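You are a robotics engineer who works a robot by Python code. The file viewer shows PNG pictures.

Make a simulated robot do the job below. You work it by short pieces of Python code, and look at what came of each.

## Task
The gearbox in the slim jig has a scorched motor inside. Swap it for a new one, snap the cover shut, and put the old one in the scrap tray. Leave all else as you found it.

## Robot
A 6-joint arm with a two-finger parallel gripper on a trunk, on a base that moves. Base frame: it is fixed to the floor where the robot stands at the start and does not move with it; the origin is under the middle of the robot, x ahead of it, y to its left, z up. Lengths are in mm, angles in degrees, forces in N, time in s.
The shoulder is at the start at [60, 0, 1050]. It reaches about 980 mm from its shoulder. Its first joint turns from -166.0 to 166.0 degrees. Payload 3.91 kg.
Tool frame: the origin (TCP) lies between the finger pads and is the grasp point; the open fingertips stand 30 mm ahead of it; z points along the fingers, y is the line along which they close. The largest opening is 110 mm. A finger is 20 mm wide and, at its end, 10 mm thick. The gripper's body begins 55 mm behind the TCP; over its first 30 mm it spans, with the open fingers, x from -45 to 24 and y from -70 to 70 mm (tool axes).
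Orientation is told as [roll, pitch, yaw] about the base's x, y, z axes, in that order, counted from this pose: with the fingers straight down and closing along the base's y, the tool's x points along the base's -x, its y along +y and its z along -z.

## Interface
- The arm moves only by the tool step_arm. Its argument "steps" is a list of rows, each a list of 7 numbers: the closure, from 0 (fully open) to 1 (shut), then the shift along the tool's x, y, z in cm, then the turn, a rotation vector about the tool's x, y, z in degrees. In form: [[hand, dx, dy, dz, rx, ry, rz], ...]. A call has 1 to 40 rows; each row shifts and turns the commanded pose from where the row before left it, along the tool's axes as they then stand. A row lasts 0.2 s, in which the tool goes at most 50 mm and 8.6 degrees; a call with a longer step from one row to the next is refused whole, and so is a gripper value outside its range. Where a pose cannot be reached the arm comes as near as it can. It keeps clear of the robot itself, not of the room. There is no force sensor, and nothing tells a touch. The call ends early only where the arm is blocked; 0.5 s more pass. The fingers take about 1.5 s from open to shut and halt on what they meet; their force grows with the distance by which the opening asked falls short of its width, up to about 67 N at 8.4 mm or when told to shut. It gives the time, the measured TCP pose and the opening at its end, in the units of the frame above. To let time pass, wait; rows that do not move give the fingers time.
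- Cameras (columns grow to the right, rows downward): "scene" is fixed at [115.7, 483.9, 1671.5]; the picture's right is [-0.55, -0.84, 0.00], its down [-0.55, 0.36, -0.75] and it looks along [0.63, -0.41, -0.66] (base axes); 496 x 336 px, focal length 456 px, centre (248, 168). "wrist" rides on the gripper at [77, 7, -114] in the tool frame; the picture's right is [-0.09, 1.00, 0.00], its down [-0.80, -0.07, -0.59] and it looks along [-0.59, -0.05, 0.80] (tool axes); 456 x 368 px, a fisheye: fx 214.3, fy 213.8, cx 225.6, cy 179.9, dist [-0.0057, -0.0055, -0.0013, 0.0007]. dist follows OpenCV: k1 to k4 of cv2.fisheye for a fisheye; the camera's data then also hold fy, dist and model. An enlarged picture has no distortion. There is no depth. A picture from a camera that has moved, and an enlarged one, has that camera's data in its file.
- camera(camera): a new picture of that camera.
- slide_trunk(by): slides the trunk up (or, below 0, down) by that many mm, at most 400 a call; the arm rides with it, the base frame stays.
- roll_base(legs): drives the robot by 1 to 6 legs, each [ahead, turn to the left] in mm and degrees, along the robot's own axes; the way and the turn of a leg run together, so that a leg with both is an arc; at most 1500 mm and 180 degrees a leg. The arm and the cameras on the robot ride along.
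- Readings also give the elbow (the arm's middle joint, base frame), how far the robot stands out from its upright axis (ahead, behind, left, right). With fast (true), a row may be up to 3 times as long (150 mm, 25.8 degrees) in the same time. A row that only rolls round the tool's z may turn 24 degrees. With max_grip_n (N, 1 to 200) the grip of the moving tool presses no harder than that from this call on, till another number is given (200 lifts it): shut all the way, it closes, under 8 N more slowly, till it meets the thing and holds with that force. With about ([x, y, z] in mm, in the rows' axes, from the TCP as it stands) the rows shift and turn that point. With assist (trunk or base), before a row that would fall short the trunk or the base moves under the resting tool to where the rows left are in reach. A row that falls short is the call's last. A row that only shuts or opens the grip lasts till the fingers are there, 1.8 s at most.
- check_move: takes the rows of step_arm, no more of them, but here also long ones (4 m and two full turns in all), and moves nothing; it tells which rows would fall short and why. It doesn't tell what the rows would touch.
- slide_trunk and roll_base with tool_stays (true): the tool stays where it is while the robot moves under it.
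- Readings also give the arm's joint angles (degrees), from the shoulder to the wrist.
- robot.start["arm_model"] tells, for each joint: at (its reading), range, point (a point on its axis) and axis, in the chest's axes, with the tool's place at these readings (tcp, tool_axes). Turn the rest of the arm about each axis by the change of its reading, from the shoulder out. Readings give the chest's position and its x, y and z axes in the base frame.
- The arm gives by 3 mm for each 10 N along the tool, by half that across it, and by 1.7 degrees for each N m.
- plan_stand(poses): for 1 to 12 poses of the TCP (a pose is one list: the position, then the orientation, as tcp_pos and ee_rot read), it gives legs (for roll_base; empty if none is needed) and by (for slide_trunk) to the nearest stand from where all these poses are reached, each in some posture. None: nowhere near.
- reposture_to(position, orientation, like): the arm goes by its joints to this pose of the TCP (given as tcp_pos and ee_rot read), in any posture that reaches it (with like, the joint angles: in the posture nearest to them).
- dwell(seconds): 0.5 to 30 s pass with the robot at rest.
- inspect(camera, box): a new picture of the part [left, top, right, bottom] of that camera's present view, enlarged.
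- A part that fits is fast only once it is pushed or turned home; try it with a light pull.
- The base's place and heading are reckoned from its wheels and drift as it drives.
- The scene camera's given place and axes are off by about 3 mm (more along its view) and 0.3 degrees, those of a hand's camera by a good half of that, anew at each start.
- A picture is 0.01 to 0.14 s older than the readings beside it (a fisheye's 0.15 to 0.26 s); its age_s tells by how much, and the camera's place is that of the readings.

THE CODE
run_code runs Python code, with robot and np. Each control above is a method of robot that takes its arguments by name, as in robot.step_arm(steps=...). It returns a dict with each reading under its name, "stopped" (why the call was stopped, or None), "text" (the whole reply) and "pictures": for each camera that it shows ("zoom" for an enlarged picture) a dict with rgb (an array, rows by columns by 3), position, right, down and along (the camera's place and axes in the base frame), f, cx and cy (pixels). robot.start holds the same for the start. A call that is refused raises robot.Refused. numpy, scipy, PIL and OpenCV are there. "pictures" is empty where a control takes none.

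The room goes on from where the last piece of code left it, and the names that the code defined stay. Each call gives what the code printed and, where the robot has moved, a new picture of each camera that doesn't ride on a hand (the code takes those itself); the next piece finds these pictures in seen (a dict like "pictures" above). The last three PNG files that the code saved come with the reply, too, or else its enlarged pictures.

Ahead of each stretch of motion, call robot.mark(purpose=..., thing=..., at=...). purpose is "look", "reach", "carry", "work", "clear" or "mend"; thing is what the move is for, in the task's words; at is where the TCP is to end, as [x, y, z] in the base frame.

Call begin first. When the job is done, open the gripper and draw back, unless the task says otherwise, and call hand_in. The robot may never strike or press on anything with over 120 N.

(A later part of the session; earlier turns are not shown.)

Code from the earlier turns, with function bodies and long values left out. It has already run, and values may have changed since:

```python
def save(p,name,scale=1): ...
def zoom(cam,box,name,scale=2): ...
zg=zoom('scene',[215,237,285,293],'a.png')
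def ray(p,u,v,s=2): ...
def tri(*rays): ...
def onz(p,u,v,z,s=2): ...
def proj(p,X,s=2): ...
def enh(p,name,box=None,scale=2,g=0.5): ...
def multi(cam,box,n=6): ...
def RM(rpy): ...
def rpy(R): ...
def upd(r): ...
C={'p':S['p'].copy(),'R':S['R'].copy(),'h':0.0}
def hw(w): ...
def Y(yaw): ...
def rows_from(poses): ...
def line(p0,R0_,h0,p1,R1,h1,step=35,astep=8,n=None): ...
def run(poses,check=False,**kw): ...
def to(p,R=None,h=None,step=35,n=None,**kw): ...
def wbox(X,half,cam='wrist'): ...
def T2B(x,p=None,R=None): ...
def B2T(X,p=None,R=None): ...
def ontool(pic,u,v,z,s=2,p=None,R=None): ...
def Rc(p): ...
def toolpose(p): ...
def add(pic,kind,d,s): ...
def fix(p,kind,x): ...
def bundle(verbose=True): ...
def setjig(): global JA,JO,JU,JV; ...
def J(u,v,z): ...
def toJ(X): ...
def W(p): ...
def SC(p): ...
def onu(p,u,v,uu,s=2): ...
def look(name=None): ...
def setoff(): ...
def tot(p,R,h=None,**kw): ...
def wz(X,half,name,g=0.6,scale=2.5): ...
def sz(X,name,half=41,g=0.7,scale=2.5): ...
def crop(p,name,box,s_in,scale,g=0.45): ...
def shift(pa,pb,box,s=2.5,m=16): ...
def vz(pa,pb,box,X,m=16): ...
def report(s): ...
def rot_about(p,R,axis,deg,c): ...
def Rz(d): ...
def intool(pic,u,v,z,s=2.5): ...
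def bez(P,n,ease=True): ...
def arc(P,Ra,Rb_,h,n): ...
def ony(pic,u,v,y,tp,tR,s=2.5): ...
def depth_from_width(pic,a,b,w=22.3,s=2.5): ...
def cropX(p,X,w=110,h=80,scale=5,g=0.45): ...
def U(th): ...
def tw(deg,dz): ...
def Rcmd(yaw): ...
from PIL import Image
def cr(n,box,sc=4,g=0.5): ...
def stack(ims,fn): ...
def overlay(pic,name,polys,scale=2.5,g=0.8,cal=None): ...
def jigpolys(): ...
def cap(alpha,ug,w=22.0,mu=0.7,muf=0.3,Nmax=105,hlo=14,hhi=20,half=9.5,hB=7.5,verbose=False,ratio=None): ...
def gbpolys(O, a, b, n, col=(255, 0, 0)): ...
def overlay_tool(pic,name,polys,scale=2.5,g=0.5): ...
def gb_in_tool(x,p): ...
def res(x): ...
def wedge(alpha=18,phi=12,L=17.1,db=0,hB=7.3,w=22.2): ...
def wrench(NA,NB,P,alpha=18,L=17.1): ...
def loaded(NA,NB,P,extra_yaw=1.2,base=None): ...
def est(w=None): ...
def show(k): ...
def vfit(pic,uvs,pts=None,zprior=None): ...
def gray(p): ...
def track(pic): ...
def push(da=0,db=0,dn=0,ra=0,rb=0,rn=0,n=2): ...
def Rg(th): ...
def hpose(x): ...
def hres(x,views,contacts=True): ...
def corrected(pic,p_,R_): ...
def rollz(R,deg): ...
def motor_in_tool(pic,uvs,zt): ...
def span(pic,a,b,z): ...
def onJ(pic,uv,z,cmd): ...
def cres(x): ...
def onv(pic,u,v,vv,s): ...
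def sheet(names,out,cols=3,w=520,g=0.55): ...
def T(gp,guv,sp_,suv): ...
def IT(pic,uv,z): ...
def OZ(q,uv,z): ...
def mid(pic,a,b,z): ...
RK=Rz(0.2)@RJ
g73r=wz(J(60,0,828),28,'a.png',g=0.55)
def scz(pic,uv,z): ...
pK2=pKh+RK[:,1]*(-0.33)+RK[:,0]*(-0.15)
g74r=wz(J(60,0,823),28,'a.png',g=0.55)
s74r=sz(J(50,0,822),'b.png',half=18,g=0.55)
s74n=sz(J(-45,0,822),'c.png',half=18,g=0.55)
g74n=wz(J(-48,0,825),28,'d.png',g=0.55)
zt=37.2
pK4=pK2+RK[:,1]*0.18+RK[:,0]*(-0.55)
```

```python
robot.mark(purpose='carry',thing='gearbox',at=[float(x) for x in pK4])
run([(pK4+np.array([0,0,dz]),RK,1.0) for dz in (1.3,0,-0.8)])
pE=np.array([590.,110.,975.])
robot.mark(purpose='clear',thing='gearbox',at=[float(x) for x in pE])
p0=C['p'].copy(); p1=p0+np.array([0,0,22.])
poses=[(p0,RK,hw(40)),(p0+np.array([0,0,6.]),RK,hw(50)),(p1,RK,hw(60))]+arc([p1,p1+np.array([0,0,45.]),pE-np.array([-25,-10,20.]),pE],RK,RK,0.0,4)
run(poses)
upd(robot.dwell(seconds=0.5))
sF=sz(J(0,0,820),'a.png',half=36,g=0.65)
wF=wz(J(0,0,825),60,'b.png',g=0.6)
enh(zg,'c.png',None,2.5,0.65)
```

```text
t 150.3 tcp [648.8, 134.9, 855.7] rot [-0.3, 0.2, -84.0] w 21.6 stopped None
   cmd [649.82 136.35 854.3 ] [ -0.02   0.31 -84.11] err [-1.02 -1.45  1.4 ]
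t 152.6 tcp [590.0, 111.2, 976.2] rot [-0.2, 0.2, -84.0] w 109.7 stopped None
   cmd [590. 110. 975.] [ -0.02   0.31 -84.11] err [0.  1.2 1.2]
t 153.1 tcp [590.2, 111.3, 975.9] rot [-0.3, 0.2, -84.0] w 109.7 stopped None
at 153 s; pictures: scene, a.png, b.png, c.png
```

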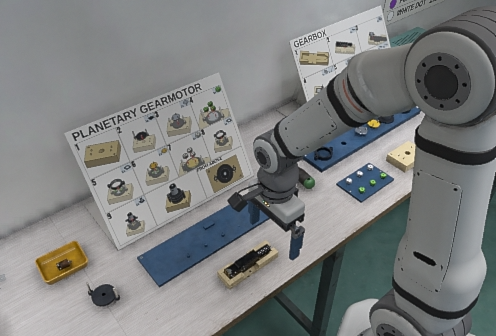

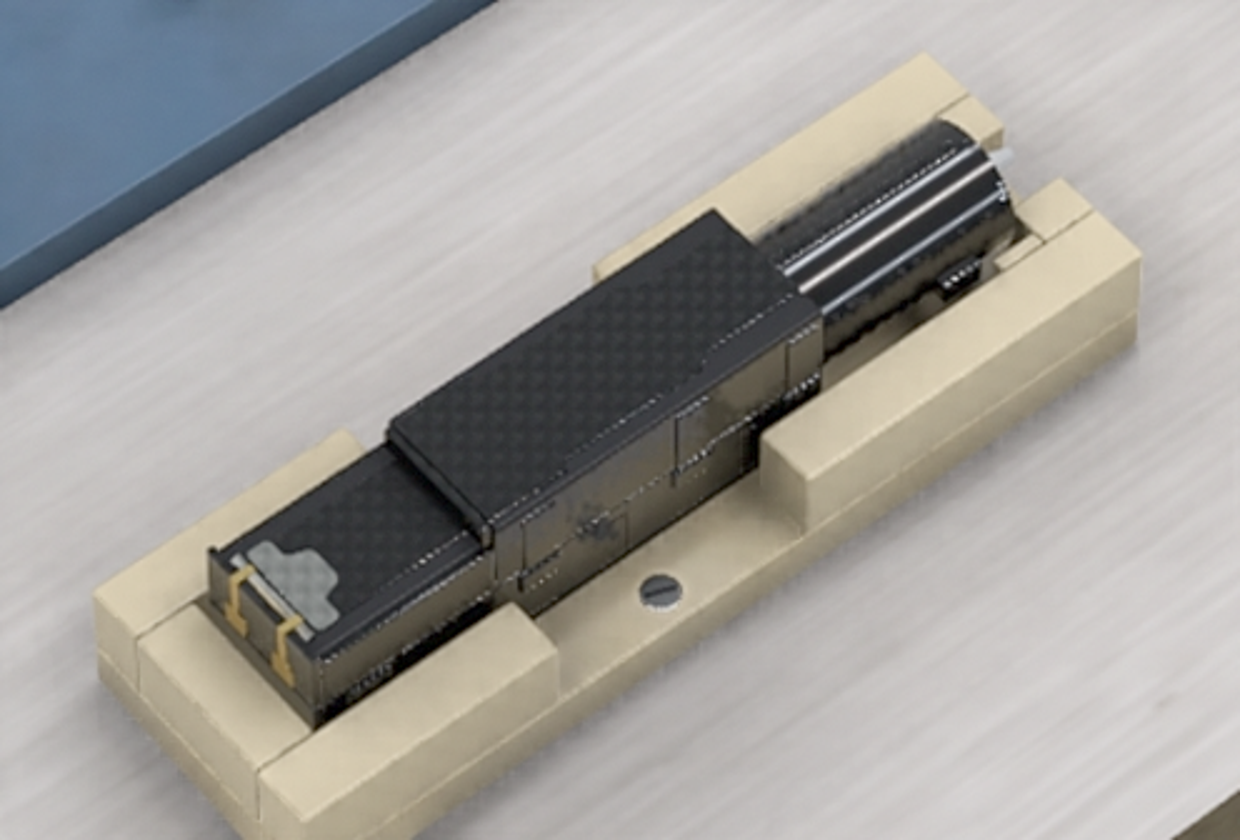

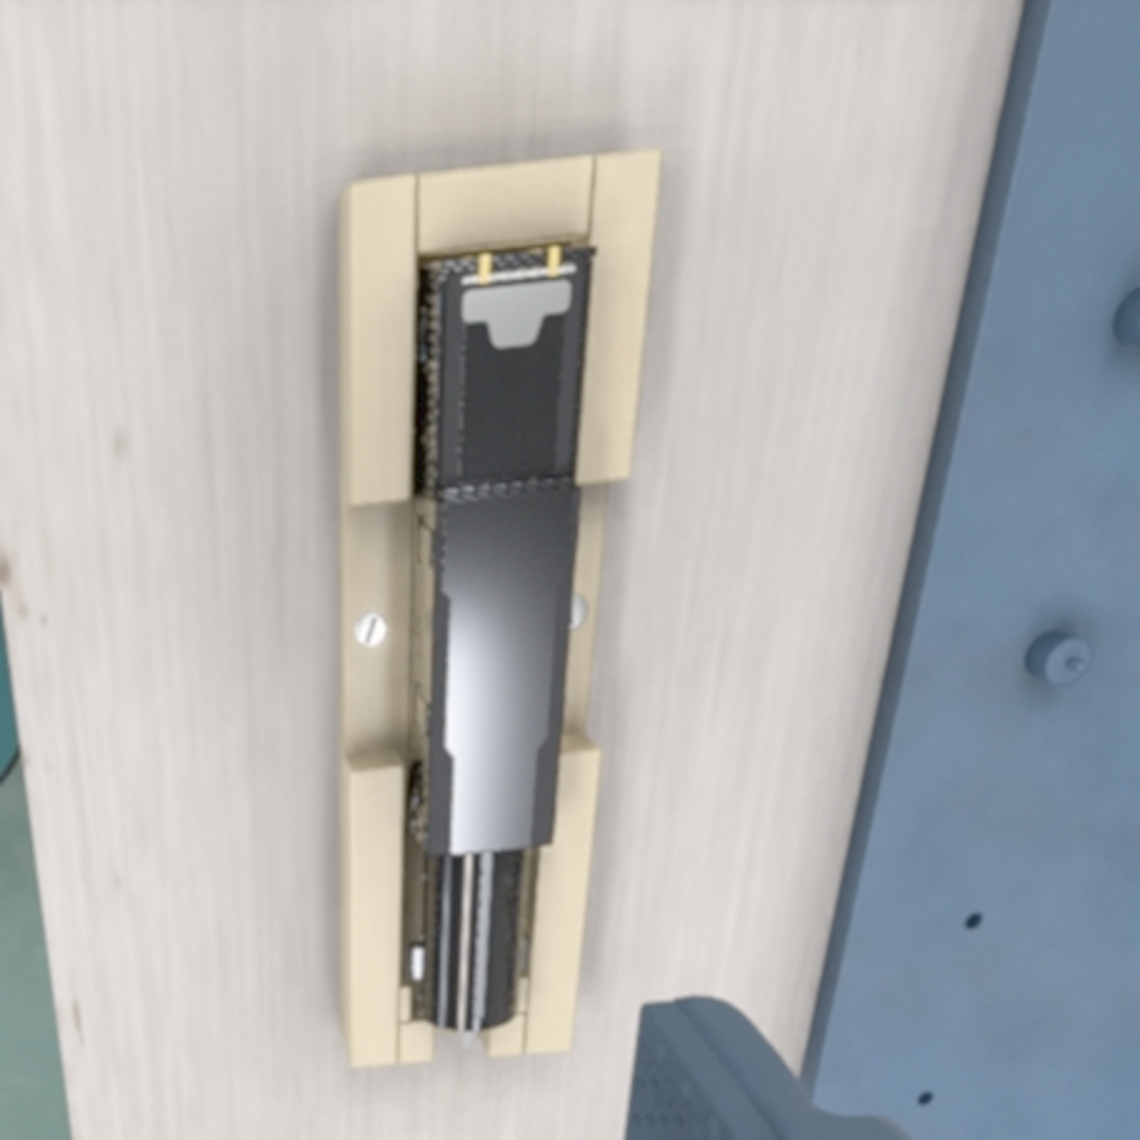

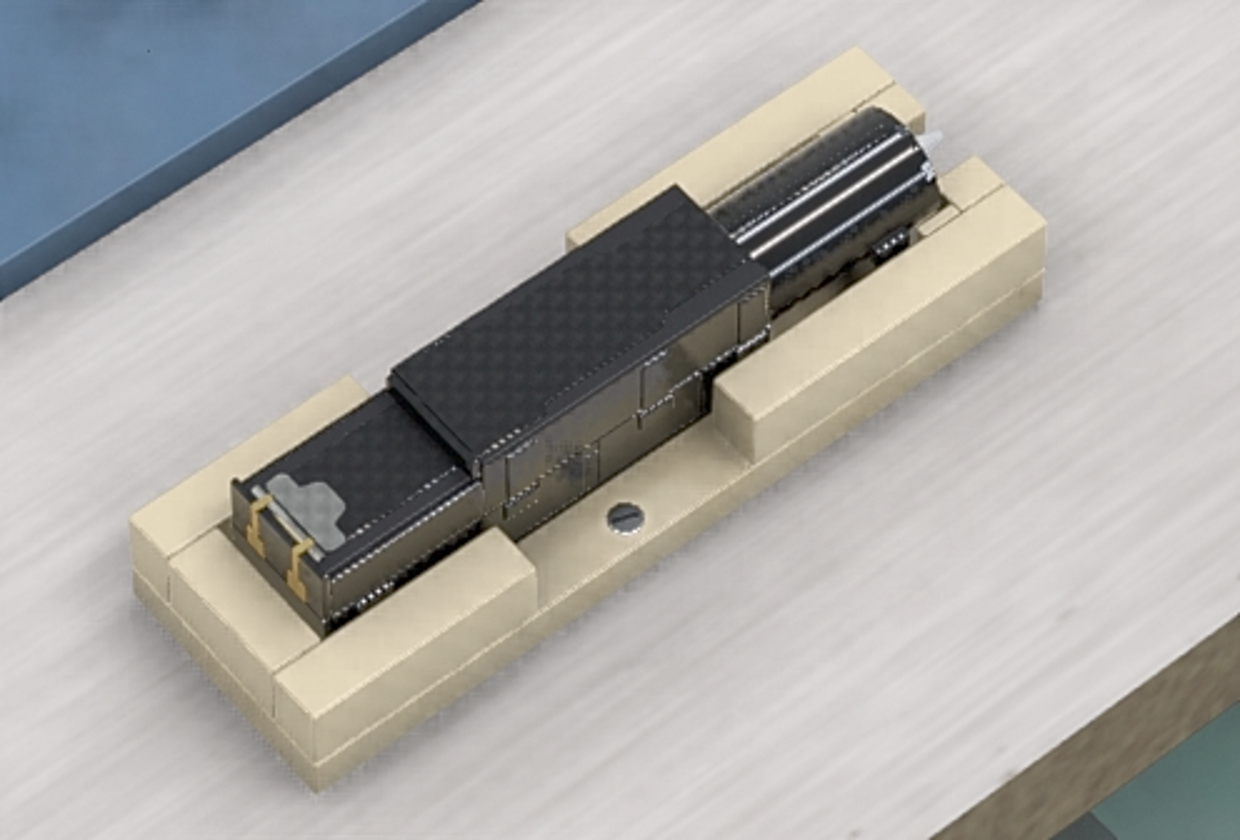

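```python
sE=robot.camera(camera='scene')['pictures']['scene']
a=robot.start['pictures']['scene']['rgb']; b=sE['rgb']
Image.fromarray(np.vstack([a,b])).resize((992,1344),Image.BICUBIC).save('a.png')
pt=robot.inspect(camera='scene',box=[28,232,128,312])['pictures']['zoom']; enh(pt,'b.png',None,2.2,0.75)
pb=robot.inspect(camera='scene',box=[125,190,300,305])['pictures']['zoom']; enh(pb,'c.png',None,2.2,0.75)
```

```text
at 153 s; pictures: a.png, b.png, c.png
```

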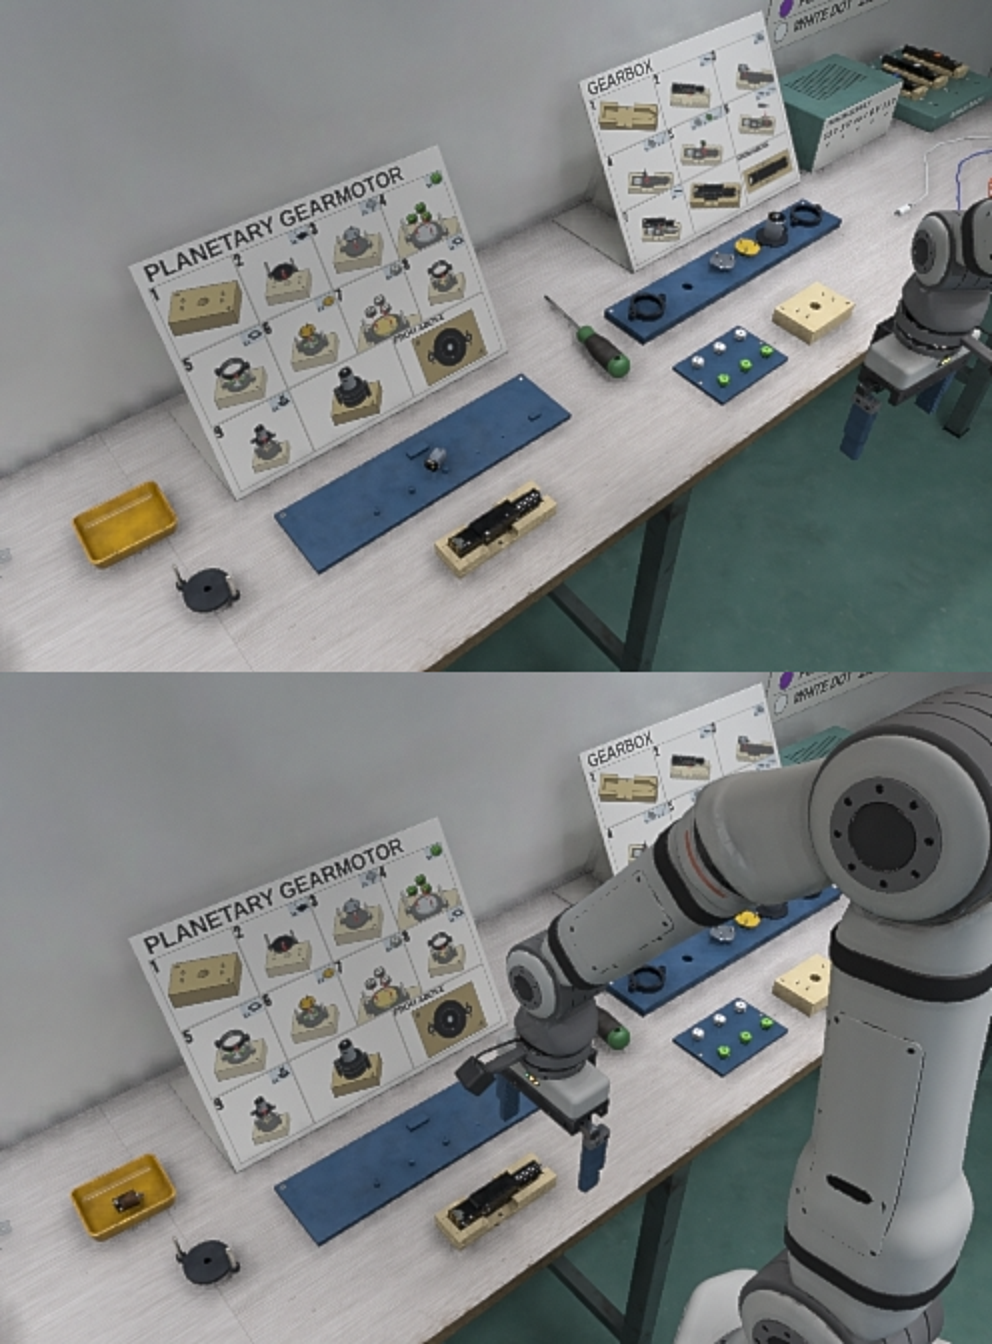

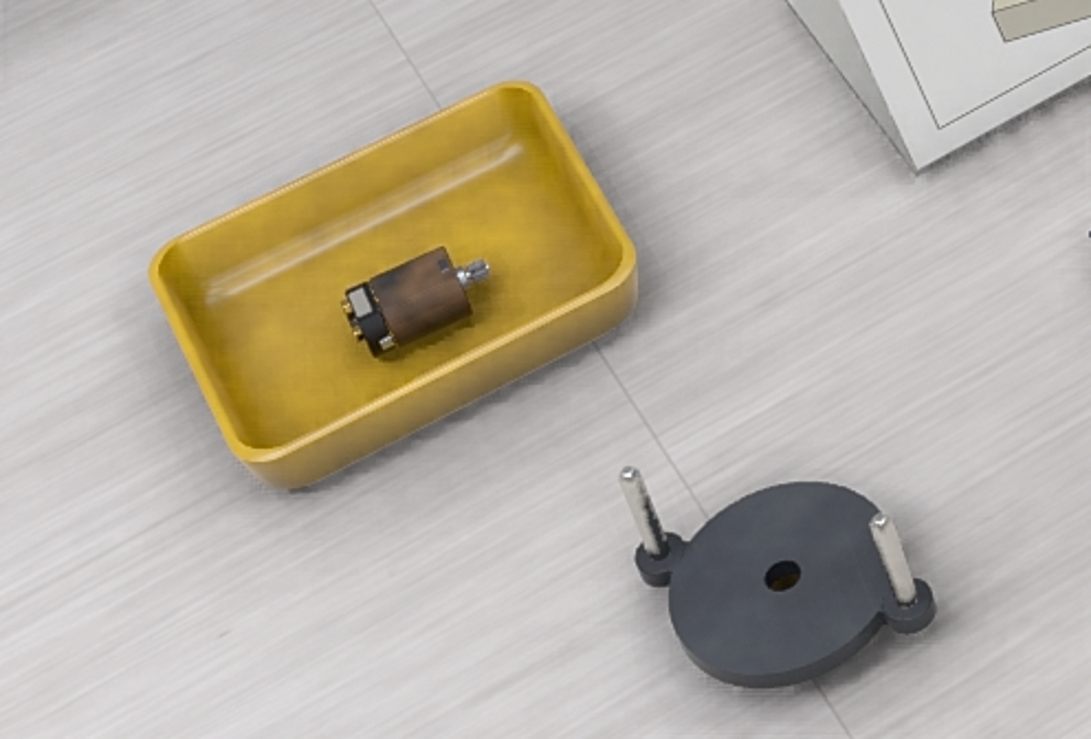

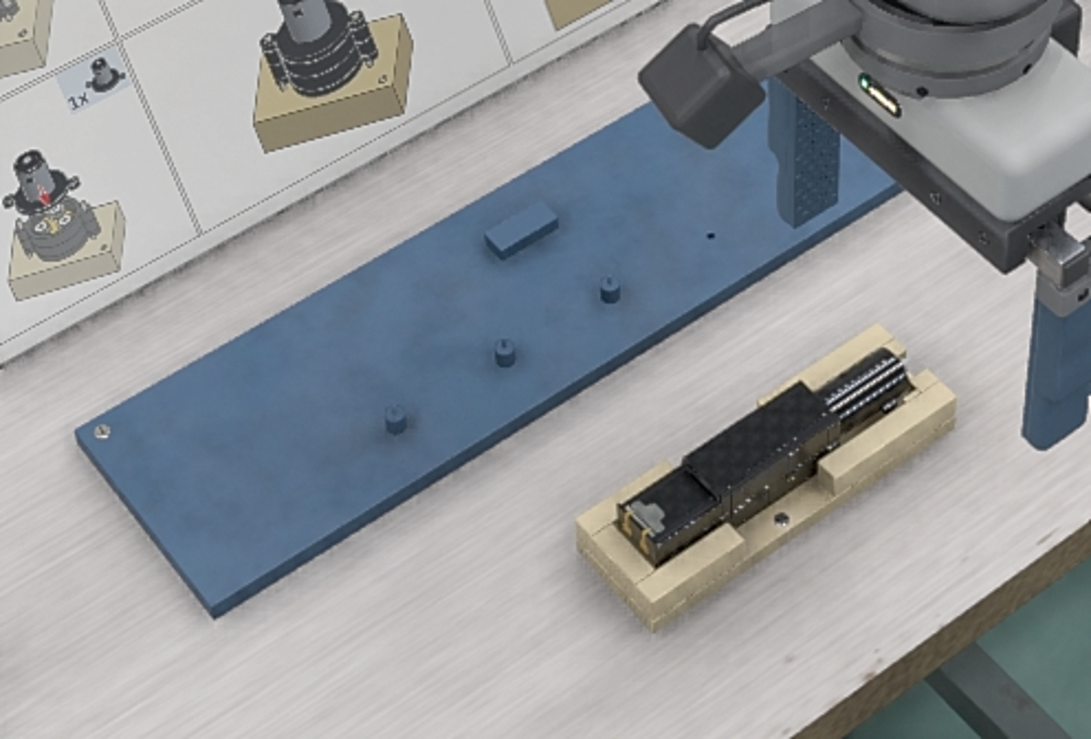

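```python
from scipy import ndimage as ndi
def tray(a):
    c=a[232:295,25:100].astype(float); m=ndi.binary_fill_holes((c[...,0]-c[...,2])>35); y,x=np.nonzero(m); return x.mean()+25,y.mean()+232
t0,t1=tray(a),tray(b); print(t0,t1, onz(SC(sE),*t1,815,1)-onz(SC(sE),*t0,815,1))
```

```text
(np.float64(61.940642458100555), np.float64(261.5963687150838)) (np.float64(61.116327960756834), np.float64(261.9320252277505)) [0.09 1.86 0.  ]
at 153 s; pictures: none, as the robot has not moved
```

Request:
hand_in()

```text
Handed in.
```

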